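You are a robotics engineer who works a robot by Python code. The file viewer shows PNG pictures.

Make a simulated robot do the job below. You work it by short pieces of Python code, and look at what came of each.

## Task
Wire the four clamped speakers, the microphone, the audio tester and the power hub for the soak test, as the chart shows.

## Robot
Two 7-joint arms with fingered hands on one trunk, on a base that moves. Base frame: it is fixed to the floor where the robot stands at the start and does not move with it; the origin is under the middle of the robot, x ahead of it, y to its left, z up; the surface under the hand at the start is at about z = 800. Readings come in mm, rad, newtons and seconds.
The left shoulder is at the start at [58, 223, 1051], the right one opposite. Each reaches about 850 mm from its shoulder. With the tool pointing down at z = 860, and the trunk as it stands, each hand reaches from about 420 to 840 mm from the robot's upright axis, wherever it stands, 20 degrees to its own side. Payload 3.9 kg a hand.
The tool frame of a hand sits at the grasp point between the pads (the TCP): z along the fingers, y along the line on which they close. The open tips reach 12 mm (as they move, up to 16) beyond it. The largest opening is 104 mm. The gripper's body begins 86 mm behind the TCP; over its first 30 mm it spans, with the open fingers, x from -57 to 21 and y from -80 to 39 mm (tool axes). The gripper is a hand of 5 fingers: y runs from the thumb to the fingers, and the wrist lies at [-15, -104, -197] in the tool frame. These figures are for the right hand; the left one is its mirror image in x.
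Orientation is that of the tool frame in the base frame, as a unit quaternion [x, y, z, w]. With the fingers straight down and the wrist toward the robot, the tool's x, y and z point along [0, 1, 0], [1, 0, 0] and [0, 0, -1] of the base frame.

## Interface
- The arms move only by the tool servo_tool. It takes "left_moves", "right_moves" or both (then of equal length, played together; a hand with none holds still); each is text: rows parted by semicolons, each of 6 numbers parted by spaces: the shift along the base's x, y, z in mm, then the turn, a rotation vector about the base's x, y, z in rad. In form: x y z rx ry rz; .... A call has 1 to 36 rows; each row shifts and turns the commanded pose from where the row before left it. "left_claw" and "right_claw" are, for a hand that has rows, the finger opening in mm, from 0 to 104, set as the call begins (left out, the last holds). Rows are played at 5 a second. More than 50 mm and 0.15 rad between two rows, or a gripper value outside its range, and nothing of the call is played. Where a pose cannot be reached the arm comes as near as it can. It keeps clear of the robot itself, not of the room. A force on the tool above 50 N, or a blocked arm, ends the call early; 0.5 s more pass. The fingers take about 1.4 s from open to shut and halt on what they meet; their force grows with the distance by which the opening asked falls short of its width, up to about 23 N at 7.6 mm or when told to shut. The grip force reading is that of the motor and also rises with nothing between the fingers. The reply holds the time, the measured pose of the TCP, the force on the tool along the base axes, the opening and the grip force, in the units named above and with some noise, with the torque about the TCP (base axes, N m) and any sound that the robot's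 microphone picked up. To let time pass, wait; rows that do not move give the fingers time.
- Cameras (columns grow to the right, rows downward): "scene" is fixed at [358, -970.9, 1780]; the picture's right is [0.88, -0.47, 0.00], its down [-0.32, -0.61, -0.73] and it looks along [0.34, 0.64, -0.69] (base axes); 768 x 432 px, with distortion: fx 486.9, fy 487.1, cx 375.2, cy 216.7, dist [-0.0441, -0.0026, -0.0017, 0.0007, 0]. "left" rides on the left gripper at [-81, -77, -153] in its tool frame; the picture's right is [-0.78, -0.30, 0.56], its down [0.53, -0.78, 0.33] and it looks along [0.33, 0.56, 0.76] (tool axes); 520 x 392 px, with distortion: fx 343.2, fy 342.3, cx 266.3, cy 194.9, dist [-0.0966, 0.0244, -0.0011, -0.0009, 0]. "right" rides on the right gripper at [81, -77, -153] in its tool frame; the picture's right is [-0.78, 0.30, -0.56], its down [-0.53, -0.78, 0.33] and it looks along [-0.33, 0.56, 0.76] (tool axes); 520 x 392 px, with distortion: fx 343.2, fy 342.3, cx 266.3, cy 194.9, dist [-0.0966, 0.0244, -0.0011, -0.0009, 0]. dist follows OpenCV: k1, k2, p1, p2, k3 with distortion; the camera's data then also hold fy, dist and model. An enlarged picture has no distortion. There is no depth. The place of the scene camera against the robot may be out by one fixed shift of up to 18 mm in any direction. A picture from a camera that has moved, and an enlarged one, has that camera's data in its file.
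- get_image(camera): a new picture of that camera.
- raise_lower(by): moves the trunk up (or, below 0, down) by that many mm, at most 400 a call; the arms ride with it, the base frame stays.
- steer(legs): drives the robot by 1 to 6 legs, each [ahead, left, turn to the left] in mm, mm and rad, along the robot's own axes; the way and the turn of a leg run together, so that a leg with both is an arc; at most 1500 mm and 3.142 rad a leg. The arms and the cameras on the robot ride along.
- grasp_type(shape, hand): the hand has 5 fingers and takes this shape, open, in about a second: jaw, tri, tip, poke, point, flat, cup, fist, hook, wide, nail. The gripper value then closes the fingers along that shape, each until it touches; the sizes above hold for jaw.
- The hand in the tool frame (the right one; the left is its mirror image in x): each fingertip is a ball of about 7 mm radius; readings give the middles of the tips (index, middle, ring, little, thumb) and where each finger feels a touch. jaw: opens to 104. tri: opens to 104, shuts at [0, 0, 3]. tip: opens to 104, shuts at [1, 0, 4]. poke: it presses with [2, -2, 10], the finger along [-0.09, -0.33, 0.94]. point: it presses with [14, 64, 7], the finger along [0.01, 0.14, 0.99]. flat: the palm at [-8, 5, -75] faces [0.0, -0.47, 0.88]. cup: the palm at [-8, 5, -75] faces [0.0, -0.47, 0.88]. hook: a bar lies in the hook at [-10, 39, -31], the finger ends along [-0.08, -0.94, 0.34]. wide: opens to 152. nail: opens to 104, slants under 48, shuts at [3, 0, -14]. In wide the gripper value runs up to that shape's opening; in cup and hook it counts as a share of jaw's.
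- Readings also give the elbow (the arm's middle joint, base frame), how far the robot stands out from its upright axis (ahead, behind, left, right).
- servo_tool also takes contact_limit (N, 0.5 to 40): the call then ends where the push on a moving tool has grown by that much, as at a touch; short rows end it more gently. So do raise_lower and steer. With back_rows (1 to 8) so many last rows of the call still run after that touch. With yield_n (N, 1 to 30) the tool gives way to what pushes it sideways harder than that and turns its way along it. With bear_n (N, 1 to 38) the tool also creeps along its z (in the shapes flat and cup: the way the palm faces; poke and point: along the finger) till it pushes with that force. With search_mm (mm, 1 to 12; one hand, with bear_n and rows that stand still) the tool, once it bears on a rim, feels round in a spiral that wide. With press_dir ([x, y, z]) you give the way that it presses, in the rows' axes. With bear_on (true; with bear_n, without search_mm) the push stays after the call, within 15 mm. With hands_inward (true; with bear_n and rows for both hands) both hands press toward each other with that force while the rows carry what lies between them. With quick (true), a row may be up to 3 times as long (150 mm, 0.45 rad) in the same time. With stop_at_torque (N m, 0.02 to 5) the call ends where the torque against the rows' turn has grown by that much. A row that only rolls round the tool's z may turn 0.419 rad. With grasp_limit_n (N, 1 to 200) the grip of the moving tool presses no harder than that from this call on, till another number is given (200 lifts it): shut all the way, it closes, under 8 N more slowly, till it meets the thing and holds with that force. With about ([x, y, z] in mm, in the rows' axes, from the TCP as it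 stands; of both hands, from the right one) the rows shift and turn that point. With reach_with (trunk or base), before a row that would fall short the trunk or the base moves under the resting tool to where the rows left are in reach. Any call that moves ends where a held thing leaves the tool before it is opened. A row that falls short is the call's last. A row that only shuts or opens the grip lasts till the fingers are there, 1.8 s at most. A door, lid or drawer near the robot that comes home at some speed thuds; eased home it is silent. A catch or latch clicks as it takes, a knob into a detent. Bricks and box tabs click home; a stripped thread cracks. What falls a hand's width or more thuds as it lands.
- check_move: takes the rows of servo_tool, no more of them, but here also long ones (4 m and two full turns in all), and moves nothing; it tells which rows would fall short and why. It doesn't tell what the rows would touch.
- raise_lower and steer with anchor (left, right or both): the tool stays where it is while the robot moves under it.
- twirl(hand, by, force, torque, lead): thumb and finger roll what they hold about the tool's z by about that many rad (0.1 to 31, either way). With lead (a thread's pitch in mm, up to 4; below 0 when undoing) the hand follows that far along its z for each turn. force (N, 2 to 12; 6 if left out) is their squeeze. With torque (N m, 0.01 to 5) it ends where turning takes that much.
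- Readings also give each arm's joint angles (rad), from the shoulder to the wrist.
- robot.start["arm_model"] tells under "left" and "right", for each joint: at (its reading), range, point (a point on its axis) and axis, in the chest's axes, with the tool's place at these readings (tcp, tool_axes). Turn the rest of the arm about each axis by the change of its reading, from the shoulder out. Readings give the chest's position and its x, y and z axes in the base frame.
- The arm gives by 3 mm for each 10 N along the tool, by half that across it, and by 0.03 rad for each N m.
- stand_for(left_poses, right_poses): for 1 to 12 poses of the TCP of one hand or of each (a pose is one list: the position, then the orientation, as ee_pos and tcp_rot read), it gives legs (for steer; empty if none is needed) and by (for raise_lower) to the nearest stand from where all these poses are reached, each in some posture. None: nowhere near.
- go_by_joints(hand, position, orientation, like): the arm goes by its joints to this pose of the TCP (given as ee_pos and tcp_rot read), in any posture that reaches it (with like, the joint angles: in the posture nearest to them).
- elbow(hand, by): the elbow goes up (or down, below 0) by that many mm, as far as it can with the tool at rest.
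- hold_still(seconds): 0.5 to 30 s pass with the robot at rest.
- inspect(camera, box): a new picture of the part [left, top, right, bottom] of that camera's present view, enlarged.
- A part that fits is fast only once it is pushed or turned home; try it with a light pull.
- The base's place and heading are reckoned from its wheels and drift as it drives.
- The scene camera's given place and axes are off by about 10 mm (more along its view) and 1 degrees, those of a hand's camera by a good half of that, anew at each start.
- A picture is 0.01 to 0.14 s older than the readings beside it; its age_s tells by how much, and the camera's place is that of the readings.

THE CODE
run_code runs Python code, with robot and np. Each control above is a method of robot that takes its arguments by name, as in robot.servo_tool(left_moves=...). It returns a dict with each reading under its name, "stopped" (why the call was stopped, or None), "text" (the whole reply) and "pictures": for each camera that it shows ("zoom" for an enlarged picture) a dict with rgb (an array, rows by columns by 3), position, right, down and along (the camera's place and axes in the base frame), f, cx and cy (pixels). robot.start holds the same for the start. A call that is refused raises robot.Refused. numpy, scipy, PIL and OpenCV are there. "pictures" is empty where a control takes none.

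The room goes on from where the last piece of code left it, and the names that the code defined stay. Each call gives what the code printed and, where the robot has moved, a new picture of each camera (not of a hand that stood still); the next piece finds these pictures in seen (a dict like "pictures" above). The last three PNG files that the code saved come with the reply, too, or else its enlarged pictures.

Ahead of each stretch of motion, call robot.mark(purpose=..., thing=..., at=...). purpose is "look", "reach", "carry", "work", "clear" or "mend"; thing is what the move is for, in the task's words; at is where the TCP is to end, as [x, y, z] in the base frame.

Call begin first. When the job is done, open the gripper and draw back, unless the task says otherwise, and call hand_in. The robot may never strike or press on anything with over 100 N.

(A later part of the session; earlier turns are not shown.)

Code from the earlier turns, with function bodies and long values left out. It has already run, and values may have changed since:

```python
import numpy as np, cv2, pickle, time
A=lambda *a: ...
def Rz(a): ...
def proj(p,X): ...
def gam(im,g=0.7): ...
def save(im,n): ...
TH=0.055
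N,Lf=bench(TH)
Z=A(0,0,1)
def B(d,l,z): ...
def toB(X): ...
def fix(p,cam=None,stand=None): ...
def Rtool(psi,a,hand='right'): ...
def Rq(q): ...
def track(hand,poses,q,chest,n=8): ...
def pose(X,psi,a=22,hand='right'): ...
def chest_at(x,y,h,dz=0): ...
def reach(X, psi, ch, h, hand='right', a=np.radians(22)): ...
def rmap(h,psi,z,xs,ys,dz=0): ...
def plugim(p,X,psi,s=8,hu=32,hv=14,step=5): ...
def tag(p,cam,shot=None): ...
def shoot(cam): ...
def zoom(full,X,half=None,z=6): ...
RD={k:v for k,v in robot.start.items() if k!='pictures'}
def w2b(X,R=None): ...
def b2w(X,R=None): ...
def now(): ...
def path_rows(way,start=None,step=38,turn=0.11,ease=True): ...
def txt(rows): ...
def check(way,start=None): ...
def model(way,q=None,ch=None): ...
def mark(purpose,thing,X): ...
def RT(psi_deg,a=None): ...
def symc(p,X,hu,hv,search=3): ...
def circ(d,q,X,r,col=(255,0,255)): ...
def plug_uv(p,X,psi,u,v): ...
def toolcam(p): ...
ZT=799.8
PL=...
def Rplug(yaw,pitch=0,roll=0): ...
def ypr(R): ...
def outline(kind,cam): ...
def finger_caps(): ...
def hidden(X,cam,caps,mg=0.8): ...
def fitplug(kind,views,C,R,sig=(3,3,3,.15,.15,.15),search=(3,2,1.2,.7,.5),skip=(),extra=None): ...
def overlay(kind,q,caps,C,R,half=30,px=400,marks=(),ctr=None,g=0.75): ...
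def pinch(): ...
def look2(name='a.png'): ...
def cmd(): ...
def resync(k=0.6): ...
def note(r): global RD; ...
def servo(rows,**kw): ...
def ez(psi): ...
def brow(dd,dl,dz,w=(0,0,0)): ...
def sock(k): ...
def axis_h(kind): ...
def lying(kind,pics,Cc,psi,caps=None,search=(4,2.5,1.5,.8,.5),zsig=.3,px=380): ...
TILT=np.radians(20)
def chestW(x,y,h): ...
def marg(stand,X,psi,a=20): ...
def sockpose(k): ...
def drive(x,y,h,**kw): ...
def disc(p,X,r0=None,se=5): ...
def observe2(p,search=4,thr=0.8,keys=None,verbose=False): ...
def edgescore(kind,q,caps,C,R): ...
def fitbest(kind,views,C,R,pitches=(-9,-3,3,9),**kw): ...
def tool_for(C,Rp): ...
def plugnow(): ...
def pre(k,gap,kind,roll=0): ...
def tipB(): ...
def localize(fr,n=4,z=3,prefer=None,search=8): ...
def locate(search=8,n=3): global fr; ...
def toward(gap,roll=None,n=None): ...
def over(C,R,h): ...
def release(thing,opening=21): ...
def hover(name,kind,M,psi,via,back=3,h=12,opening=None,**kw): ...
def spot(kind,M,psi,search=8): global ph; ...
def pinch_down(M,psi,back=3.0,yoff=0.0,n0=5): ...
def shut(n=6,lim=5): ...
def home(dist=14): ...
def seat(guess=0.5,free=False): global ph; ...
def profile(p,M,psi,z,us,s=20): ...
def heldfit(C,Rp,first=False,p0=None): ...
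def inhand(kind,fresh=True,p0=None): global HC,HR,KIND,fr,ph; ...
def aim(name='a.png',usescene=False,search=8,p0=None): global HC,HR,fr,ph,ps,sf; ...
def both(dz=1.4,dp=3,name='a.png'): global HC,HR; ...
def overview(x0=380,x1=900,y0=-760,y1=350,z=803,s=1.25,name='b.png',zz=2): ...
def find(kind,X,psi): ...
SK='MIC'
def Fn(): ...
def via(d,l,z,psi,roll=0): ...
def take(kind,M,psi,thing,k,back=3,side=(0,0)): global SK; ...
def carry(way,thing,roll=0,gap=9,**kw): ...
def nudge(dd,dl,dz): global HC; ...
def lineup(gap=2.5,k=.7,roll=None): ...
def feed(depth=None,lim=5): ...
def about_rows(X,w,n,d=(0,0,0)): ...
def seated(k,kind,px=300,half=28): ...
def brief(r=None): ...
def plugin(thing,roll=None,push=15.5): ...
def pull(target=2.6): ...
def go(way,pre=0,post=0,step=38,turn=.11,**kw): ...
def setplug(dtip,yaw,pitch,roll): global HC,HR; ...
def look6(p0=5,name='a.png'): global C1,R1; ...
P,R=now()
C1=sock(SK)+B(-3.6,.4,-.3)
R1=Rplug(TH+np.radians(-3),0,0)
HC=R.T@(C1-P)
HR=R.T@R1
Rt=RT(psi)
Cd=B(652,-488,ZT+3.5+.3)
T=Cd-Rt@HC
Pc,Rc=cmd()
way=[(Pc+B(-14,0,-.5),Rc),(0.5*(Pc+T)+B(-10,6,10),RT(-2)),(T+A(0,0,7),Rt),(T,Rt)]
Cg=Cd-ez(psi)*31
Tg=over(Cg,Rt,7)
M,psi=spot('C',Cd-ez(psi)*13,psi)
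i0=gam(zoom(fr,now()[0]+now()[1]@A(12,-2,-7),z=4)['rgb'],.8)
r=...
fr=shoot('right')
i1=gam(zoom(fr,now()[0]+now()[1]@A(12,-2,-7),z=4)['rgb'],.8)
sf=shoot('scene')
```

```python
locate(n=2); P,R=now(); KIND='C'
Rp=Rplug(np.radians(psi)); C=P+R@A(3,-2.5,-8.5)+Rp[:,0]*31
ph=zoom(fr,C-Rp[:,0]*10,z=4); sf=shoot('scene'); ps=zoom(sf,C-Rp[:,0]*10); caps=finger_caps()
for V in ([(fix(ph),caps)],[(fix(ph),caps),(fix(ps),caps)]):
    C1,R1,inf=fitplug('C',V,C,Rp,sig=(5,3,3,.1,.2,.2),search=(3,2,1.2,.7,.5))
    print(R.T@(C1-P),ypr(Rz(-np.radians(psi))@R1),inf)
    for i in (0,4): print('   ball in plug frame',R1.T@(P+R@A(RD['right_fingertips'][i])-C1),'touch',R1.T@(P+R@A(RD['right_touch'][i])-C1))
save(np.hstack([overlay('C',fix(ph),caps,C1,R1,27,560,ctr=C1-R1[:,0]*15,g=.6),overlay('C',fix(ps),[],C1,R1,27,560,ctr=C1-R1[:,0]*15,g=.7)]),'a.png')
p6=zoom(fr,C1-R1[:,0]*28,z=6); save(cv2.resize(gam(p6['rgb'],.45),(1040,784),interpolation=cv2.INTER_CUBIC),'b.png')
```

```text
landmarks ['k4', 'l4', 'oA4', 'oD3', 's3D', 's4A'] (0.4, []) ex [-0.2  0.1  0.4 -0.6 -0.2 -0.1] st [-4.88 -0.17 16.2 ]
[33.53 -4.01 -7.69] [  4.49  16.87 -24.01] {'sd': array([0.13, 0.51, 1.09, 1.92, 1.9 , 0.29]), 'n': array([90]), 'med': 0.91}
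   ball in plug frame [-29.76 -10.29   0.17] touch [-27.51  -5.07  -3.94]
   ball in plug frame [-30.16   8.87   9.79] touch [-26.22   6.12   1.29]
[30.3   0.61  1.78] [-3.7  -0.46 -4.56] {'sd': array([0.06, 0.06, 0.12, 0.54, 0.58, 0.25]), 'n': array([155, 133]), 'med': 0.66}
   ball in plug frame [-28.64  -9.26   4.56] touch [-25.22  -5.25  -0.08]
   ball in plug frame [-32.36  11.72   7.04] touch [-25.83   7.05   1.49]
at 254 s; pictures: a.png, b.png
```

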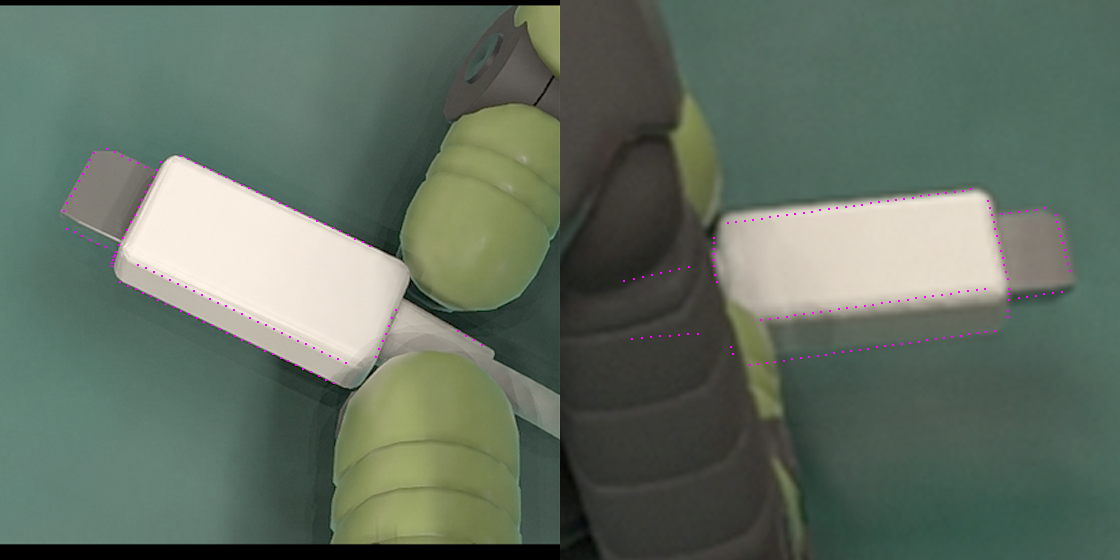

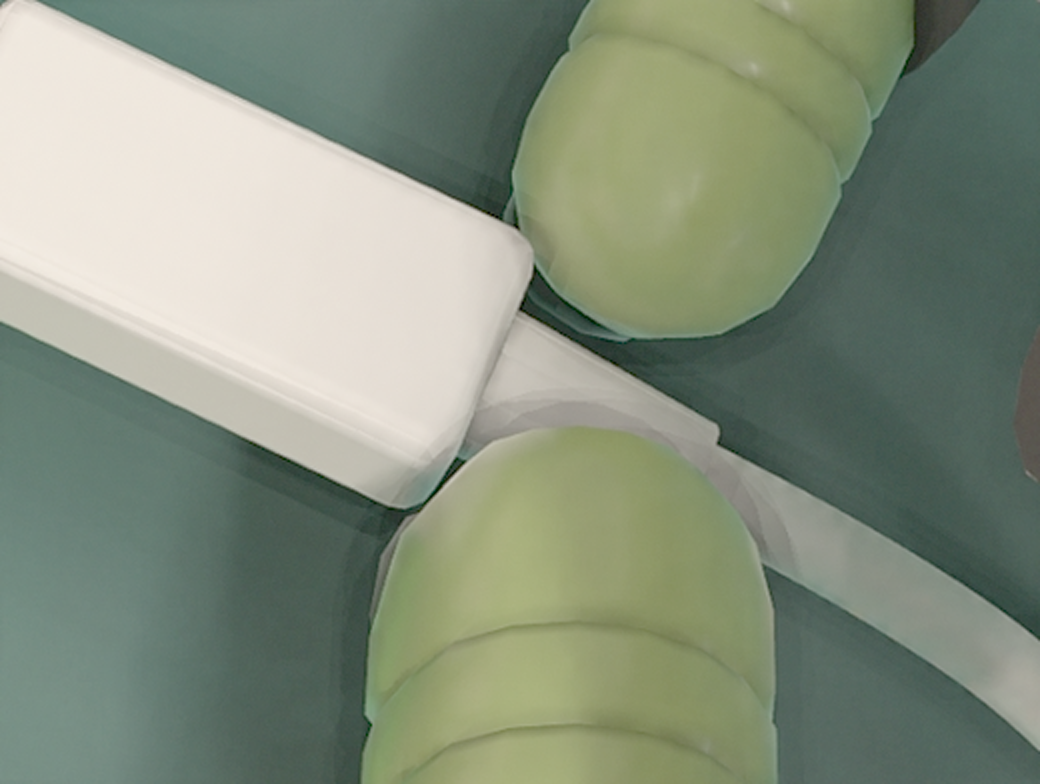

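```python
src='''
GB=[26.0]
def flatfit(views,C,Rp,first=True,rollsig=.04):
    """fit a flat plug that is held at its rear"""
    P,R=now(); ft=A(RD['right_fingertips']); bm=P+R@((ft[0]+ft[4])/2); Rn=R@Rtool(0,TILT).T
    def ex(C,Rp):
        b=Rp.T@(bm-C); a=ypr(Rn.T@Rp); return [(b[1]-.5)/1.2,(b[2]-5.8)/1.0,a[1]/3,(a[2]+2)/np.degrees(rollsig)]
    C1,R1,inf=fitplug(KIND,views,C,Rp,sig=(5,4,4,.2,.2,.2),search=((3,) if first else ())+(2,1.2,.7,.5),extra=ex)
    return C1,R1,inf,R1.T@(bm-C1)
def noroll(R1):
    P,R=now(); Rn=R@Rtool(0,TILT).T; a=np.radians(ypr(Rn.T@R1)); return Rn@Rplug(a[0],a[1],0)
def aim2(name='a.png',search=8,scene=True):
    global ph,ps,HC,HR,sf
    locate(search); C,Rp=plugnow(); ph=zoom(fr,C-N*8,z=4); sf=shoot('scene'); ps=zoom(sf,C); caps=finger_caps(); P,R=now()
    for V in ([(fix(ph),caps)],[(fix(ph),caps),(fix(ps),caps)])[:1+scene]:
        C1,R1,inf,b=flatfit(V,C,Rp)
        print(' %d cam: tip'%len(V),toB(C1+R1[:,0]*PL[KIND]['pl'])-toB(sock(SK)),'ypr',ypr(Rz(-TH)@R1),'balls',b,inf['n'],inf['med'])
    HC=R.T@(C1-P); HR=R.T@noroll(R1); print(' in hand',HC,ypr(Rtool(0,TILT)@HR),'cmd-meas',toB(cmd()[0]-P))
    save(np.hstack([overlay(KIND,fix(ph),caps,C1,R1,27,540,[sock(SK)],ctr=C1-N*8,g=.7),overlay(KIND,fix(ps),[],C1,R1,27,540,[sock(SK)],ctr=C1,g=.6)]),name)
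'''
open('lib11.py','w').write(src); exec(src)
C1,R1,inf,b=flatfit([(fix(ph),caps),(fix(ps),caps)],C1,R1); print(ypr(Rz(-np.radians(psi))@R1),b,inf)
HC=R.T@(C1-P); HR=R.T@noroll(R1); print(HC,ypr(Rtool(0,TILT)@HR))
SK='D3'
way=[via(662,-462,836,-3),tool_for(sock(SK)-N*(5+6.7+8),Rplug(TH)),pre(SK,5,'C')]
mark('carry','white lead USB-C plug',way[-1][0]); r=go(way,step=16,turn=.08,post=2)
aim2()
```

```text
[-3.73 -0.48 -4.46] [-30.5    1.23   5.78] {'sd': array([0.06, 0.06, 0.12, 0.53, 0.56, 0.24]), 'n': array([155, 133]), 'med': 0.7}
[30.3   0.61  1.78] [-3.76 -0.37  0.  ]
t 255.4  tcpB [ 661.3 -436.9  832. ] F [0.04, -0.04, -0.32] w 4.8 gf 6.1 touch {0: [5.7, 3.8, -6.5], 4: [7.6, -7.7, -8.0]}
 landmarks ['dsc3', 'dsc4', 'k3', 'l4'] (0.43, []) ex [ 0.   0.7 -1.3  0.7 -0.2 -0.9] st [-4.93 -0.11 16.23]
 1 cam: tip [-4.89  0.79  1.76] ypr [ 1.48  1.11 -5.58] balls [-29.67   1.27   5.83] [156] 0.27
 2 cam: tip [-4.86  0.81  1.79] ypr [ 1.84  1.95 -5.13] balls [-29.6    1.47   6.34] [157  70] 0.4
 in hand [29.84 -0.08  1.22] [-1.8   1.31  0.  ] cmd-meas [-0.93  0.04 -1.03]
at 255 s; pictures: scene, right, a.png
```

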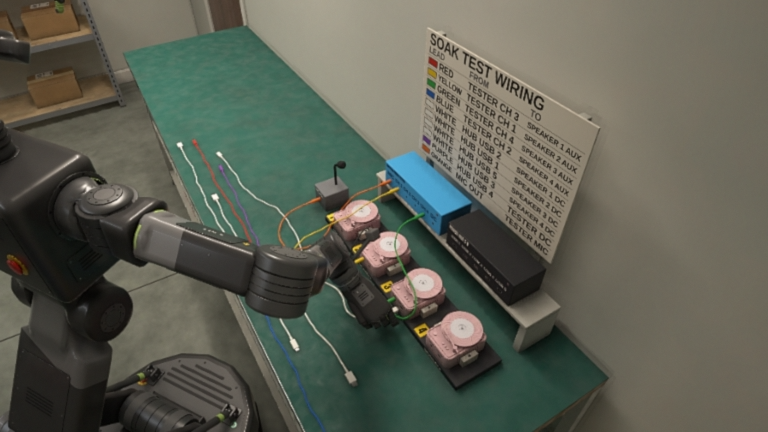

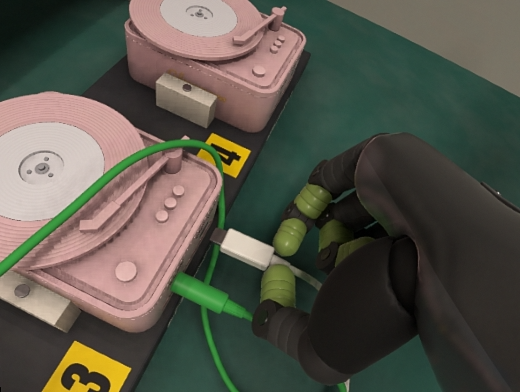

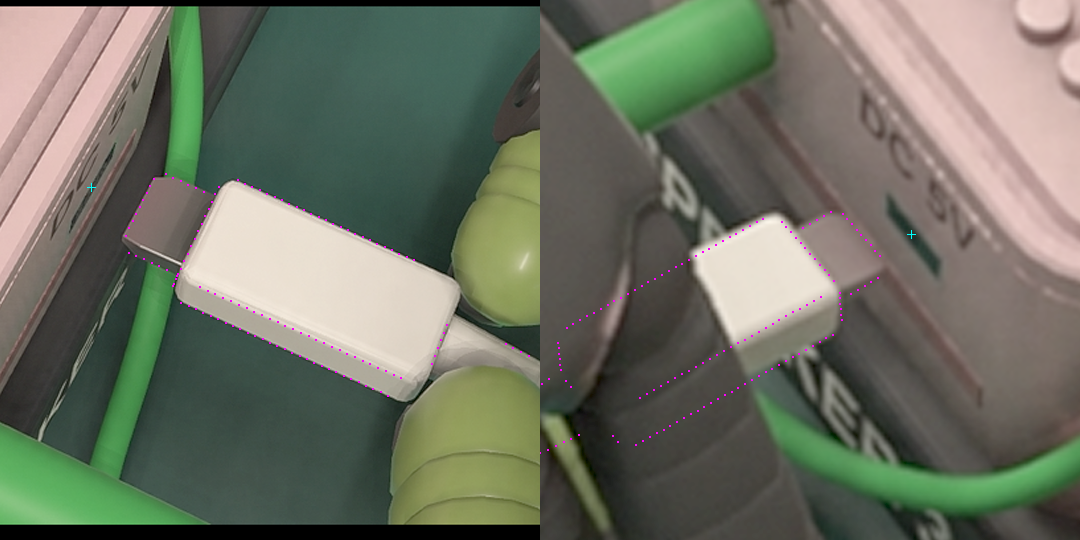

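```python
mark('work','white lead USB-C plug into speaker 3 DC',pre(SK,-6.7,'C')[0])
lineup(gap=2); r=feed(depth=6,lim=3.5); print(r['right_force'],'cmd-meas',toB(cmd()[0]-now()[0]))
aim2()
```

```text
t 256.2  tcpB [ 664.9 -436.   831.5] F [-0.4, -0.6, -0.2] w 4.8 gf 5.4 touch {0: [5.9, 3.9, -6.8], 4: [7.6, -7.9, -8.2]}
   tip [-0.73  0.64 -0.08] cmd-meas [-1.51 -0.66 -0.4 ]
t 257.8 STOP stopped in row 5 (right hand): the force tcpB [ 666.  -435.9  831. ] F [-0.7, 0.8, 0.6] w 3.7 gf 10.2 touch {0: [6.8, 2.8, -6.3], 4: [7.7, -9.4, -6.5]}
   tip [ 0.33  0.79 -0.43]
[-0.7, 0.8, 0.6] cmd-meas [0. 0. 0.]
 landmarks ['dsc3', 'dsc4', 'k3', 'l4'] (0.48, []) ex [-0.2 -0.4  0.5 -0.9  0.1 -0.4] st [-4.91 -0.13 16.23]
 1 cam: tip [ 0.82 -2.9  -1.88] ypr [-5.8  -1.88 -4.95] balls [-30.67   1.34   6.57] [160] 0.21
 2 cam: tip [ 0.93 -2.38 -0.73] ypr [-4.63  0.73 -4.46] balls [-30.38   1.57   7.11] [160  67] 0.37
 in hand [30.19  2.53  1.74] [-6.53  2.06  0.  ] cmd-meas [0. 0. 0.]
at 258 s; pictures: scene, right, a.png
```

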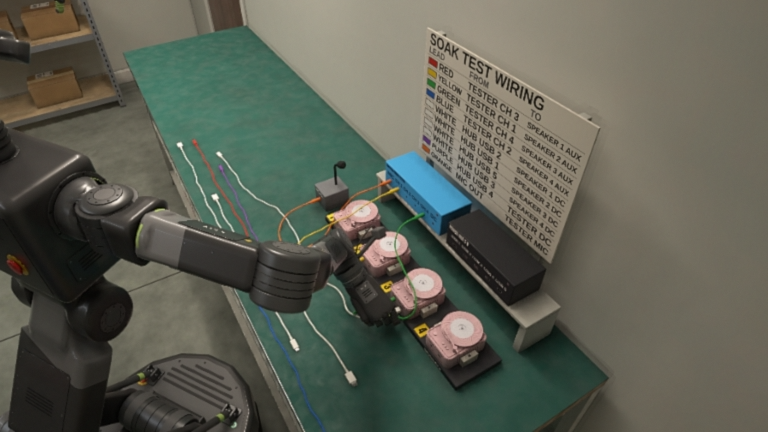

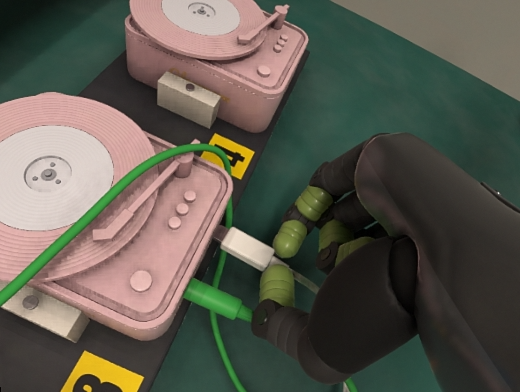

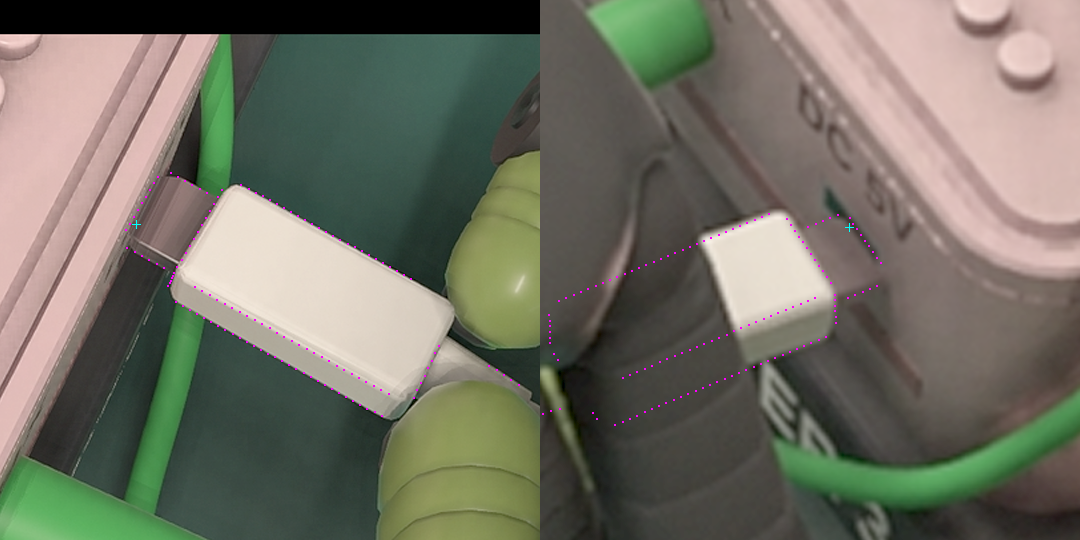

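```python
C,Rp=plugnow(); X=C-Rp[:,0]*27
mark('mend','white lead USB-C plug into speaker 3 DC',now()[0])
rows=about_rows(X,A(0,0,np.radians(4.5)),3,B(-.3,0,.9)); r=servo(np.vstack([rows,np.zeros((2,6))])); print(tipB(),r['right_fingertips'][0],r['right_fingertips'][4])
aim2()
def slotview(name='b.png'):
    out=[]
    for full in (fr,sf):
        p=zoom(full,sock(SK)-N*3,z=6); q=fix(p); sc=q['f']/np.linalg.norm(sock(SK)-q['position']); px=520; s=px/(24*sc); c=proj(q,sock(SK)-N*3)
        im=cv2.warpAffine(q['rgb'],np.array([[s,0,px/2-c[0]*s],[0,s,px/2-c[1]*s]]),(px,px),flags=cv2.INTER_CUBIC); im=gam(im,.6); im=np.ascontiguousarray(im)
        to=lambda X:tuple(int(v) for v in ((proj(q,X)-c)*s+px/2)*16)
        m=PL[KIND]; cs=[sock(SK)+B(0,a*(m['pw']+.5),b*(m['ph']+.4)) for a,b in((1,1),(1,-1),(-1,-1),(-1,1))]
        for i in range(4): cv2.line(im,to(cs[i]),to(cs[i-1]),(0,255,255),1,cv2.LINE_AA,4)
        out.append(im)
    save(np.hstack(out),name)
slotview()
```

```text
t 258.9  tcpB [ 665.4 -436.   834.1] F [-0.35, -0.23, -0.38] w 4.5 gf 5.9 touch {0: [7.4, 4.1, -6.8], 4: [8.0, -8.1, -6.5]}
[0.42 0.24 2.24] [4.8, 7.6, -13.3] [3.7, -12.5, -15.2]
 landmarks ['dsc3', 'dsc4', 'k3', 'l4', 'sp3'] (0.43, []) ex [ 1.1 -0.1 -0.4 -0.6  0.4  0.6] st [-4.94 -0.07 16.13]
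 1 cam: tip [ 0.71 -1.92  1.3 ] ypr [-4.03 -1.27 -4.95] balls [-30.73   0.65   7.1 ] [158] 0.38
 2 cam: tip [ 0.78 -1.78  1.56] ypr [-3.38  0.09 -4.66] balls [-30.6    0.91   7.73] [158  45] 0.41
 in hand [30.24  4.18  2.41] [-9.58  1.63  0.  ] cmd-meas [ 0.36 -0.1  -2.2 ]
at 259 s; pictures: scene, right, a.png, b.png
```

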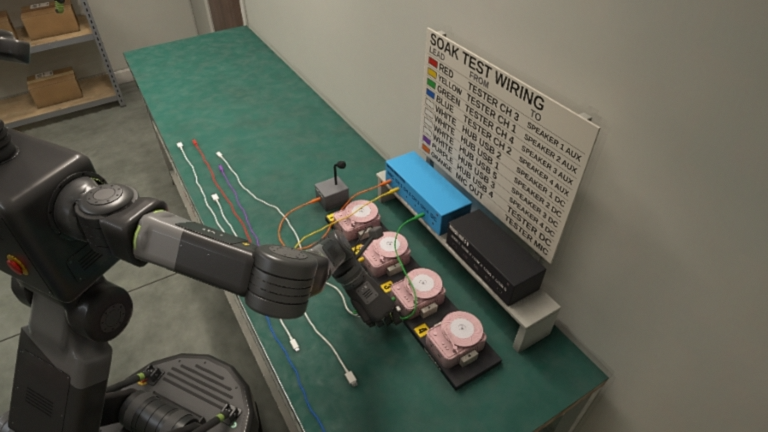

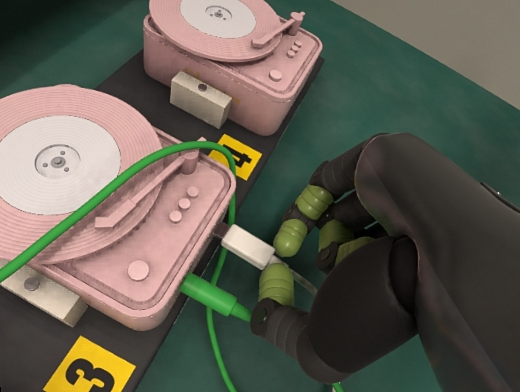

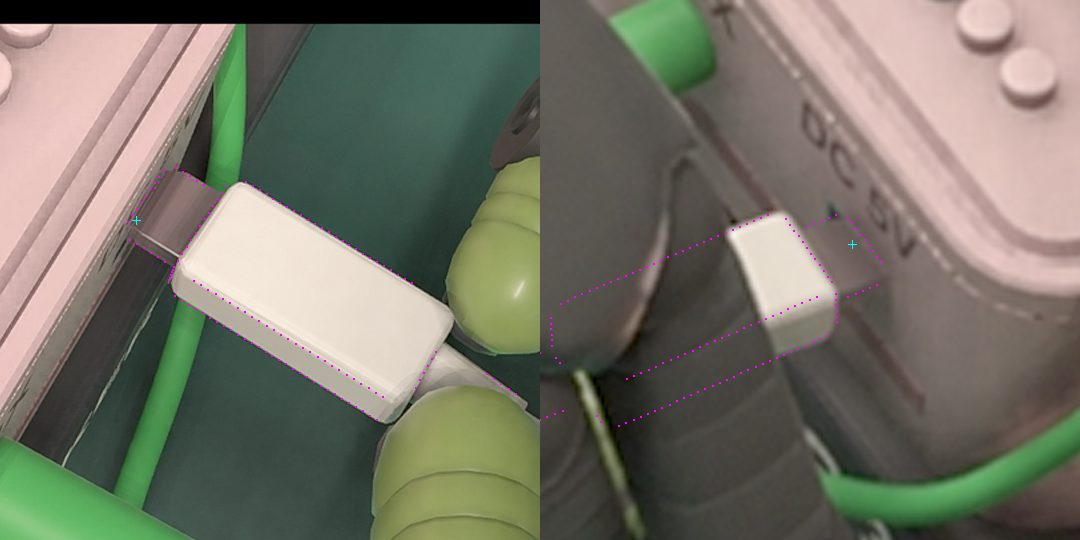

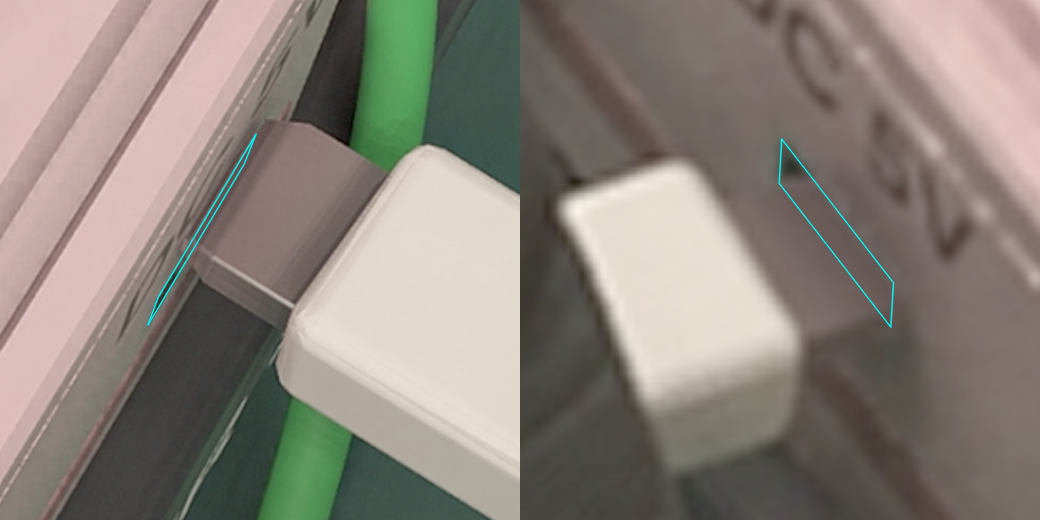

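```python
resync(); r=servo([brow(-2,.3,0),brow(0,1.6,-1.3),np.zeros(6),np.zeros(6)]); print(tipB())
aim2(); slotview()
```

```text
t 259.8  tcpB [ 663.5 -434.2  832.1] F [-0.28, 0.45, -0.45] w 4.5 gf 5.5 touch {0: [7.2, 5.0, -7.2], 4: [7.7, -8.3, -6.7]}
[-1.06 -0.09 -0.44]
 landmarks ['dsc3', 'dsc4', 'k3', 'l4', 'sp3'] (0.13, []) ex [ 0.1  0.1  0.3 -0.9  0.8  0.8] st [-4.94 -0.05 16.08]
 1 cam: tip [-1.28 -0.29 -1.01] ypr [-4.3  -2.02 -5.04] balls [-30.7   0.6   6.9] [158] 0.31
 2 cam: tip [-1.18  0.02 -0.34] ypr [-3.38  0.02 -4.7 ] balls [-30.49   0.87   7.58] [159  56] 0.42
 in hand [30.19  4.05  2.26] [-9.47  1.57  0.  ] cmd-meas [-0.16  0.14  0.7 ]
at 260 s; pictures: scene, a.png, b.png
```

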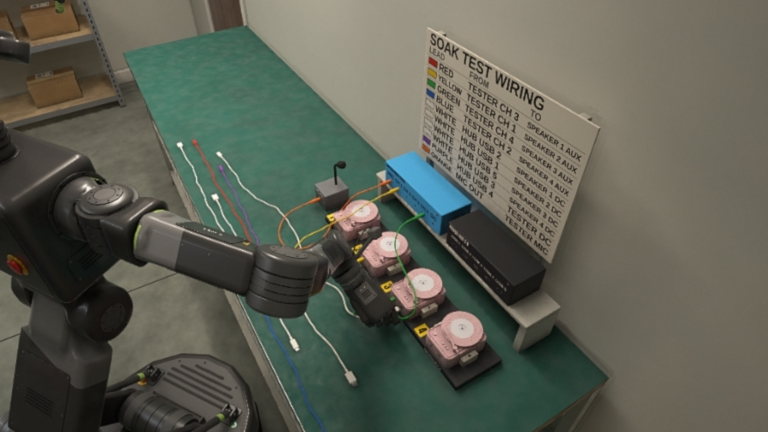

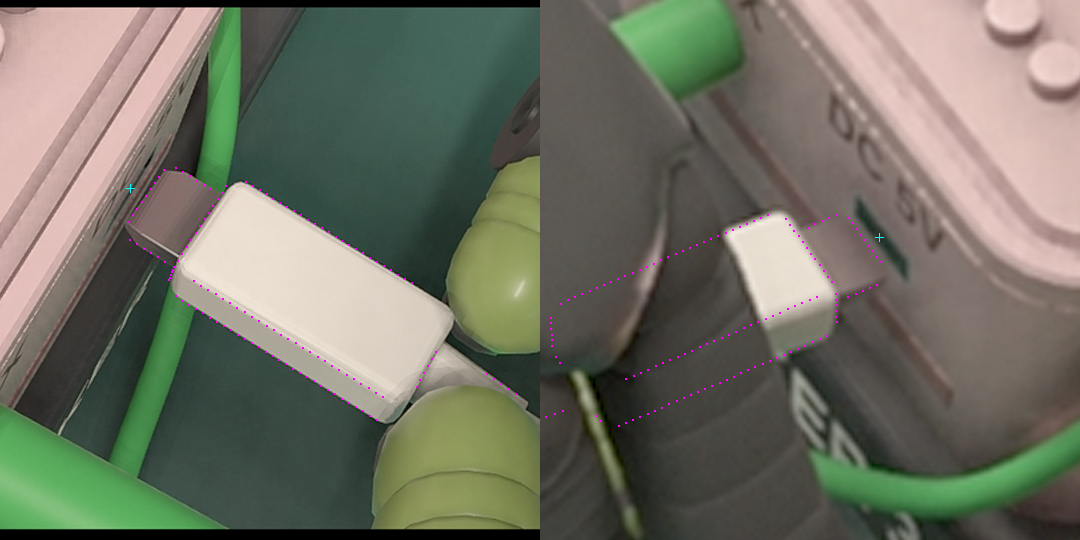

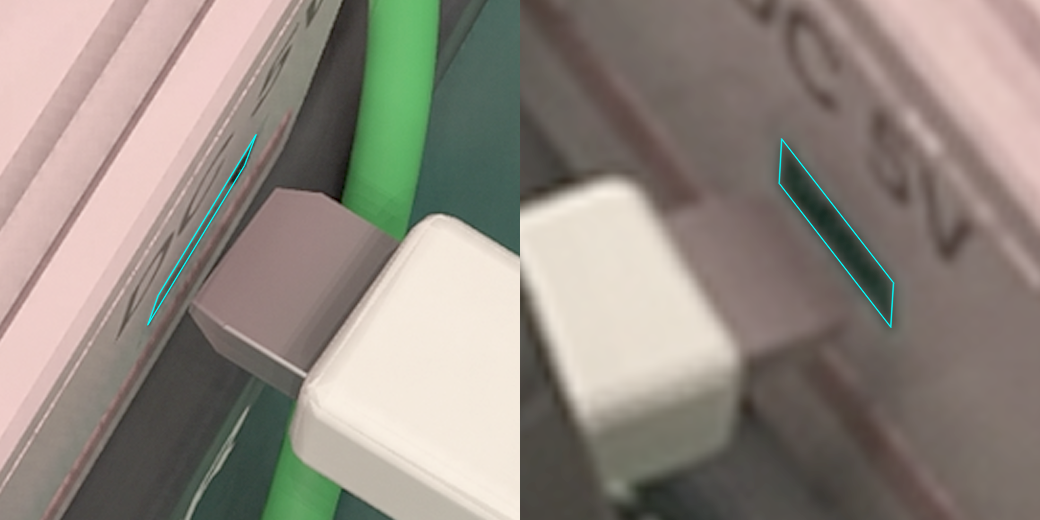

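```python
mark('work','white lead USB-C plug into speaker 3 DC',pre(SK,-6.7,'C')[0])
C,Rp=plugnow(); X=C-Rp[:,0]*29
rows=np.vstack([[brow(1.5,0,.1),brow(1.7,0,0)],about_rows(X,A(0,0,np.radians(-7)),3,B(.8,-1.7,0)),np.zeros((2,6))])
r=servo(rows); print(r['right_fingertips'][0],r['right_fingertips'][4])
C,Rp=sock(SK)-N*4.5,Rplug(TH); P,R=now(); HC=R.T@(C-P); HR=R.T@Rp
aim2()
```

```text
t 261.3  tcpB [ 666.3 -436.   832.1] F [-3.05, -0.12, -0.28] w 4.1 gf 13.2 touch {0: [7.4, 4.2, -6.7], 4: [6.9, -7.8, -8.4]}
[4.8, 7.6, -13.3] [2.1, -11.8, -15.1]
 landmarks ['dsc3', 'dsc4', 'k3', 'l4'] (0.42, []) ex [-0.7 -1.3 -0.2  1.  -0.   0.5] st [-4.89 -0.06 16.08]
 1 cam: tip [ 1.15 -1.09 -1.58] ypr [-2.97 -3.56 -5.4 ] balls [-30.77   0.28   6.16] [157] 0.22
 2 cam: tip [ 1.2  -0.21  0.38] ypr [-0.73  1.51 -4.83] balls [-30.12   0.8    7.53] [144  72] 0.37
 in hand [30.08 -0.71  1.72] [0.14 2.98 0.  ] cmd-meas [0.91 0.22 0.8 ]
at 261 s; pictures: scene, right, a.png
```

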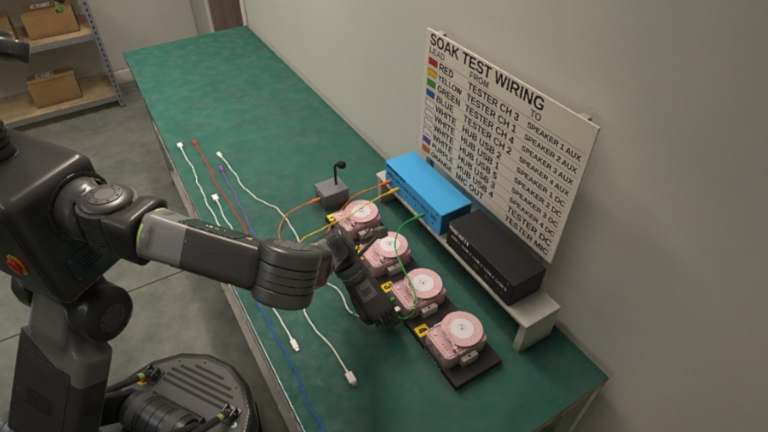

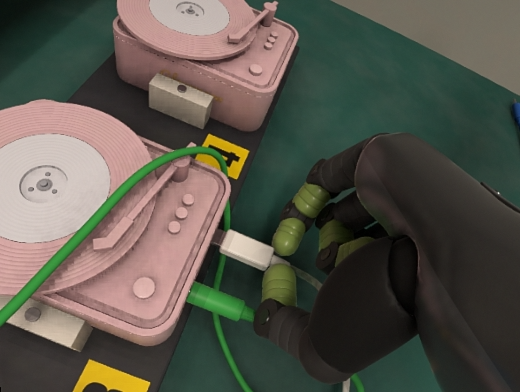

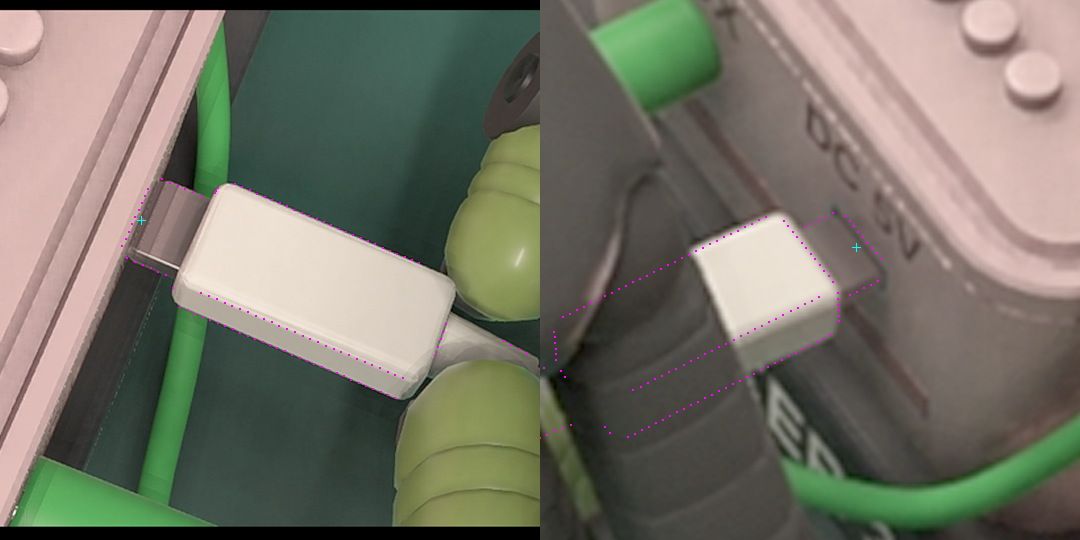

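```python
r=servo([brow(1.5,0,.7),brow(2,0,.9),brow(2,0,.8),np.zeros(6),np.zeros(6)],right_claw=0,grasp_limit_n=200); print(r['right_force'],r['right_fingertips'][0],r['right_fingertips'][4])
aim2()
```

```text
t 262.4  tcpB [ 669.  -435.3  835.1] F [-8.62, -0.11, -0.02] w 3.6 gf 23.2 touch {0: [5.2, 4.4, -7.7], 4: [5.5, -8.6, -7.0]}
    off the command by [-3.9   0.16 -0.2 ] [ 2.11  0.86 -3.16]
[-10.1, -0.6, 1.7] [4.8, 7.6, -13.3] [0.9, -12.5, -15.1]
 landmarks ['dsc3', 'dsc4', 'k3', 'sp3', 'sp4'] (0.44, []) ex [ 0.4 -0.7  0.3  1.2 -0.3 -1.1] st [-4.91 -0.11 16.12]
 1 cam: tip [3.39 0.52 1.78] ypr [ 1.74 -2.2  -4.73] balls [-30.67   2.59   6.69] [154] 0.47
 2 cam: tip [ 3.2  -0.12  0.25] ypr [ 1.1  -3.65 -4.4 ] balls [-30.75   2.81   7.28] [155  62] 0.38
 in hand [28.8  -0.14  3.9 ] [ 2.05 -2.08 -0.  ] cmd-meas [ 3.89 -0.29  0.2 ]
at 262 s; pictures: scene, right, a.png
```

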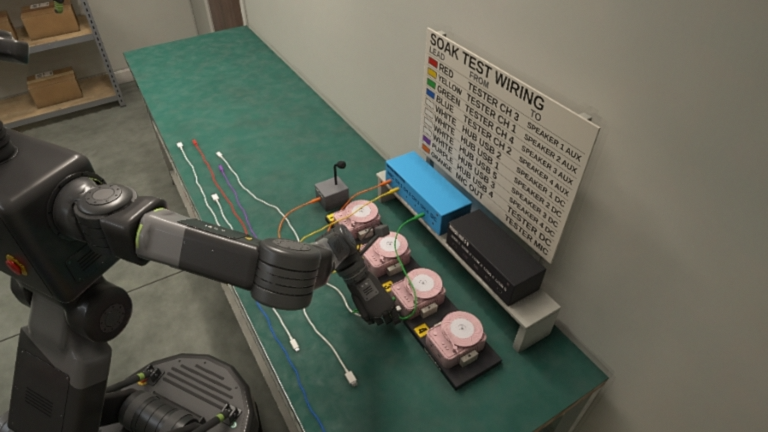

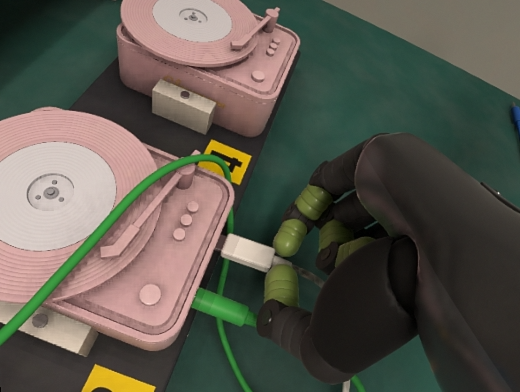

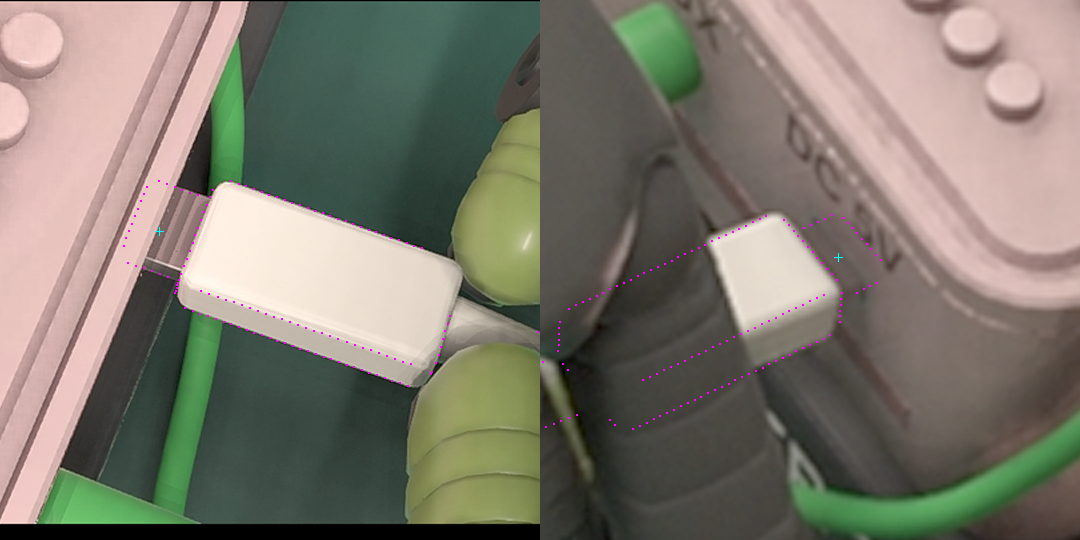

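```python
r=servo([brow(2,0,-.3),brow(2,0,-.2),np.zeros(6),np.zeros(6)]); print(r['right_force'],r['right_fingertips'][0],r['right_fingertips'][4])
aim2()
```

```text
t 263.5  tcpB [ 673.2 -437.3  834.1] F [-10.08, -1.13, 0.05] w 3.6 gf 23.1 touch {0: [5.4, 3.9, -6.8], 4: [4.6, -8.2, -7.3]}
    heard: snap
    off the command by [-3.6  -1.78 -0.7 ] [ 2.11  0.86 -3.16]
[-9.2, -0.7, 0.4] [4.8, 7.6, -13.3] [0.9, -12.5, -15.1]
 landmarks ['dsc3', 'dsc4', 'k3', 'sp3', 'sp4'] (0.39, []) ex [ 0.3 -0.1  0.1  0.7 -0.3 -0.7] st [-4.93 -0.14 16.15]
 1 cam: tip [7.13 0.4  0.44] ypr [ 1.94 -3.65 -4.64] balls [-30.41   0.93   5.97] [146] 0.3
 2 cam: tip [ 7.04  0.21 -0.06] ypr [ 2.22 -3.08 -4.36] balls [-30.27   1.25   6.86] [131  54] 0.29
 in hand [28.59 -2.3   3.19] [ 3.17 -1.52  0.  ] cmd-meas [3.65 1.65 0.7 ]
at 263 s; pictures: scene, right, a.png
```

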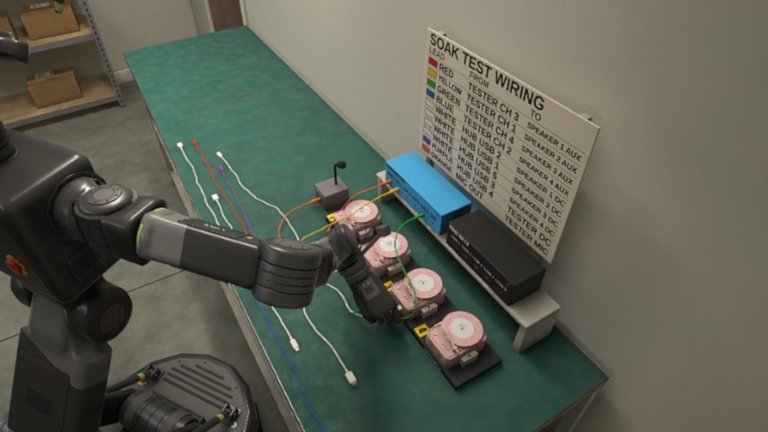

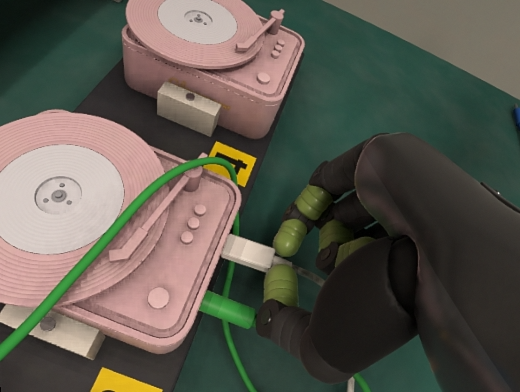

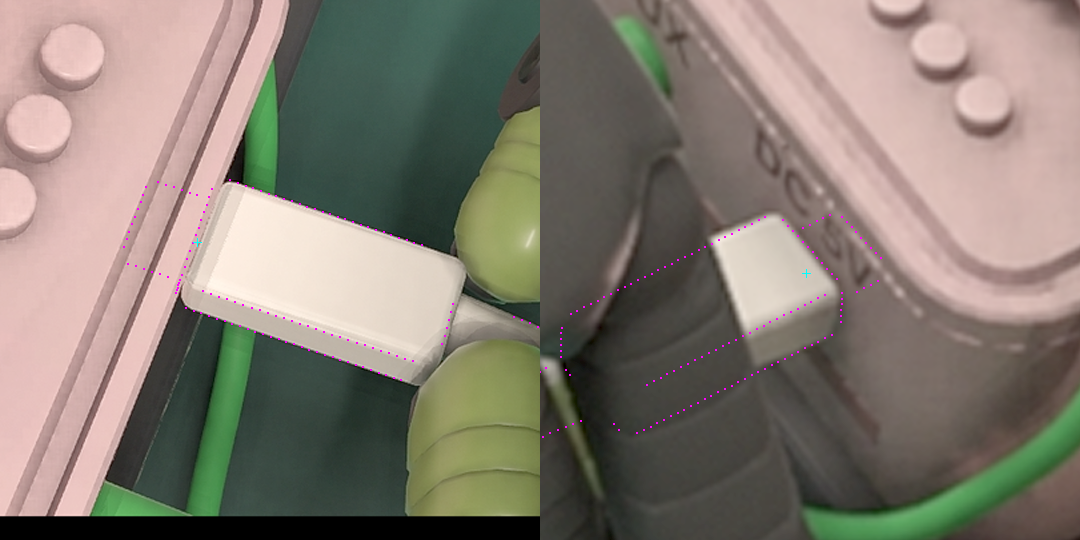

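```python
r=servo([brow(-3.5,-.6,-1.2),brow(-3.2,0,-.4),np.zeros(6),np.zeros(6),np.zeros(6)]); print('pull',-Fn(),r['right_fingertips'][0],r['right_fingertips'][4])
i0=seated('D3','C')
M,psi,im=find('A',(546,-487),-90); save(np.hstack([cv2.resize(i0,(360,360)),im]),'a.png')
overview(400,900,-650,-50,s=1.4,name='b.png',zz=3)
```

```text
t 264.6  tcpB [ 671.7 -435.4  832.7] F [-0.85, 1.25, -0.26] w 1.9 gf 22.7 touch {0: [7.0, 4.3, -5.8], 4: [7.1, -7.9, -7.0]}
pull -0.8069792687809515 [4.8, 7.6, -13.3] [3.4, -11.9, -14.0]
D3 gap -0.1 [-0.06  0.2   0.22] [-0.1, 3.7, 7.5]
lying A mid [ 546.02 -488.08  803.05] B [ 520.85 -514.85  803.05] ypr [-88.89   3.01   1.25] {'sd': array([0.11, 0.2 , 0.3 , 1.  , 0.73, 0.3 ]), 'n': array([129]), 'med': 0.6}
at 265 s; pictures: scene, a.png, b.png
```

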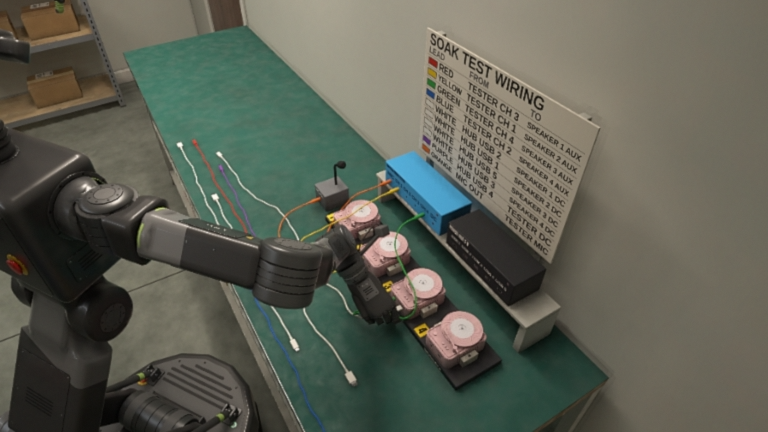

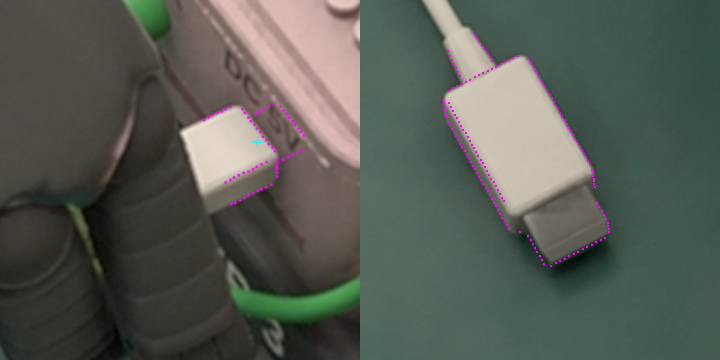

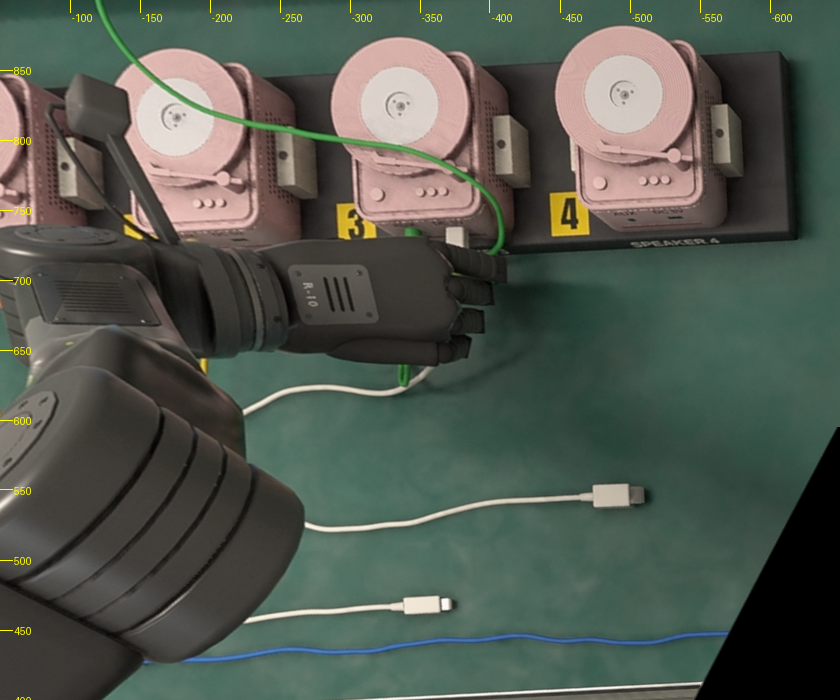

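```python
r=servo([brow(-2.2,0,0),np.zeros(6),np.zeros(6),np.zeros(6)]); print('pull',-Fn(),r['right_fingertips'][0],r['right_fingertips'][4])
i0=seated('D3','C'); fr=shoot('right'); i1=gam(zoom(fr,sock(SK)-N*22,z=4)['rgb'],.7); save(np.hstack([cv2.resize(i0,(392,392)),i1]),'a.png')
```

```text
t 265.8  tcpB [ 669.8 -434.5  833.3] F [2.39, 2.58, 0.26] w 0.0 gf 22.9 touch {0: [1.7, 2.0, -8.1], 4: [8.3, -6.9, -7.2]}
    off the command by [1.78 1.83 0.1 ] [ 1.19 -3.1   2.75]
pull 2.4763954033702738 [4.2, 4.8, -12.6] [4.5, -11.5, -13.5]
D3 gap -0.1 [-1.08  0.01  0.39] [-0.1, 4.9, 7.7]
at 266 s; pictures: scene, a.png
```

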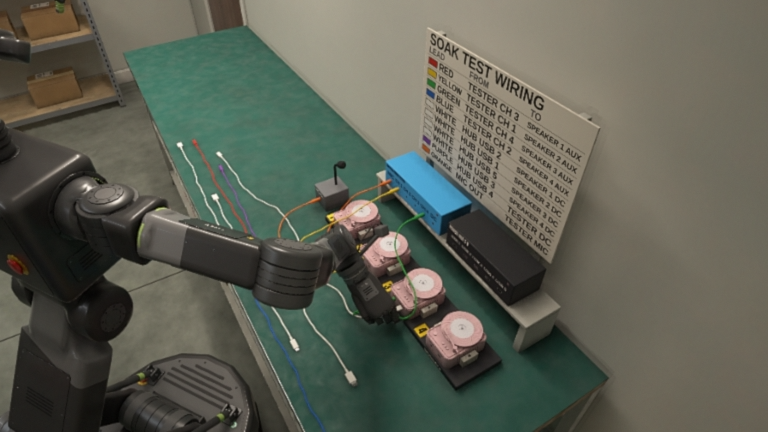

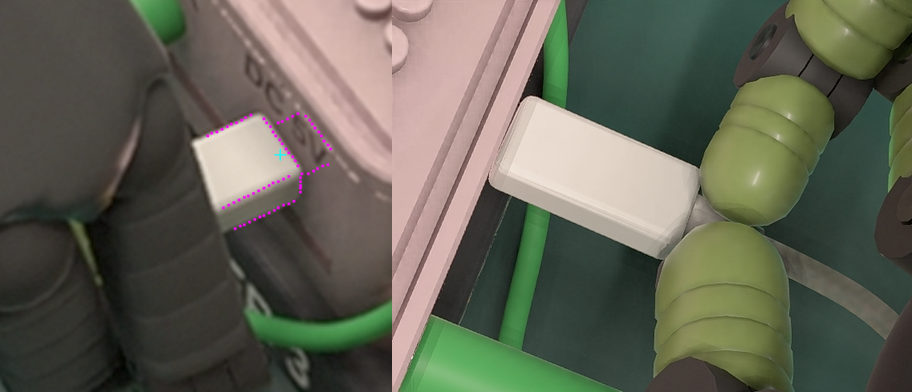

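```python
print(check([(B(655,-445,865),RT(0)),(B(590,-480,875),RT(-50)),(over(M-ez(psi)*18,RT(psi),45),RT(psi)),(over(M-ez(psi)*18,RT(psi),0),RT(psi))],cmd())[:300])
release('white lead USB-C plug',19)
hover('white lead USB-A plug','A',M,psi,[(B(650,-445,872),RT(-3)),(B(590,-475,875),RT(-50))],back=18,h=10)
M,psi=spot('A',M,psi)
```

```text
every row is in reach
right fingertips at the last pose, as now bent (base frame): [[538.0, -481.0, 806.0], [544.0, -454.0, 844.0], [547.0, -435.0, 845.0], [547.0, -422.0, 846.0], [554.0, -480.0, 807.0]]
t 267.1  tcpB [ 666.4 -436.4  850.5] F [-0.3, 0.3, 0.3] w 19.5 gf 0.1 touch None
t 271.0  tcpB [ 520.5 -500.1  800.4] F [-0.8, 0.3, 0.2] w 25.6 gf 0.0 touch None
    off the command by [-0.35 -0.63 -3.38] [-3.55 -2.3   0.02]
 NO landmarks
lying A mid [ 544.47 -488.2   803.63] B [ 519.3  -514.9   803.63] ypr [-88.13   0.21  -0.27] {'sd': array([0.12, 0.05, 0.25, 0.5 , 0.89, 0.4 ]), 'n': array([191]), 'med': 0.39}
at 271 s; pictures: scene, right, a.png
```

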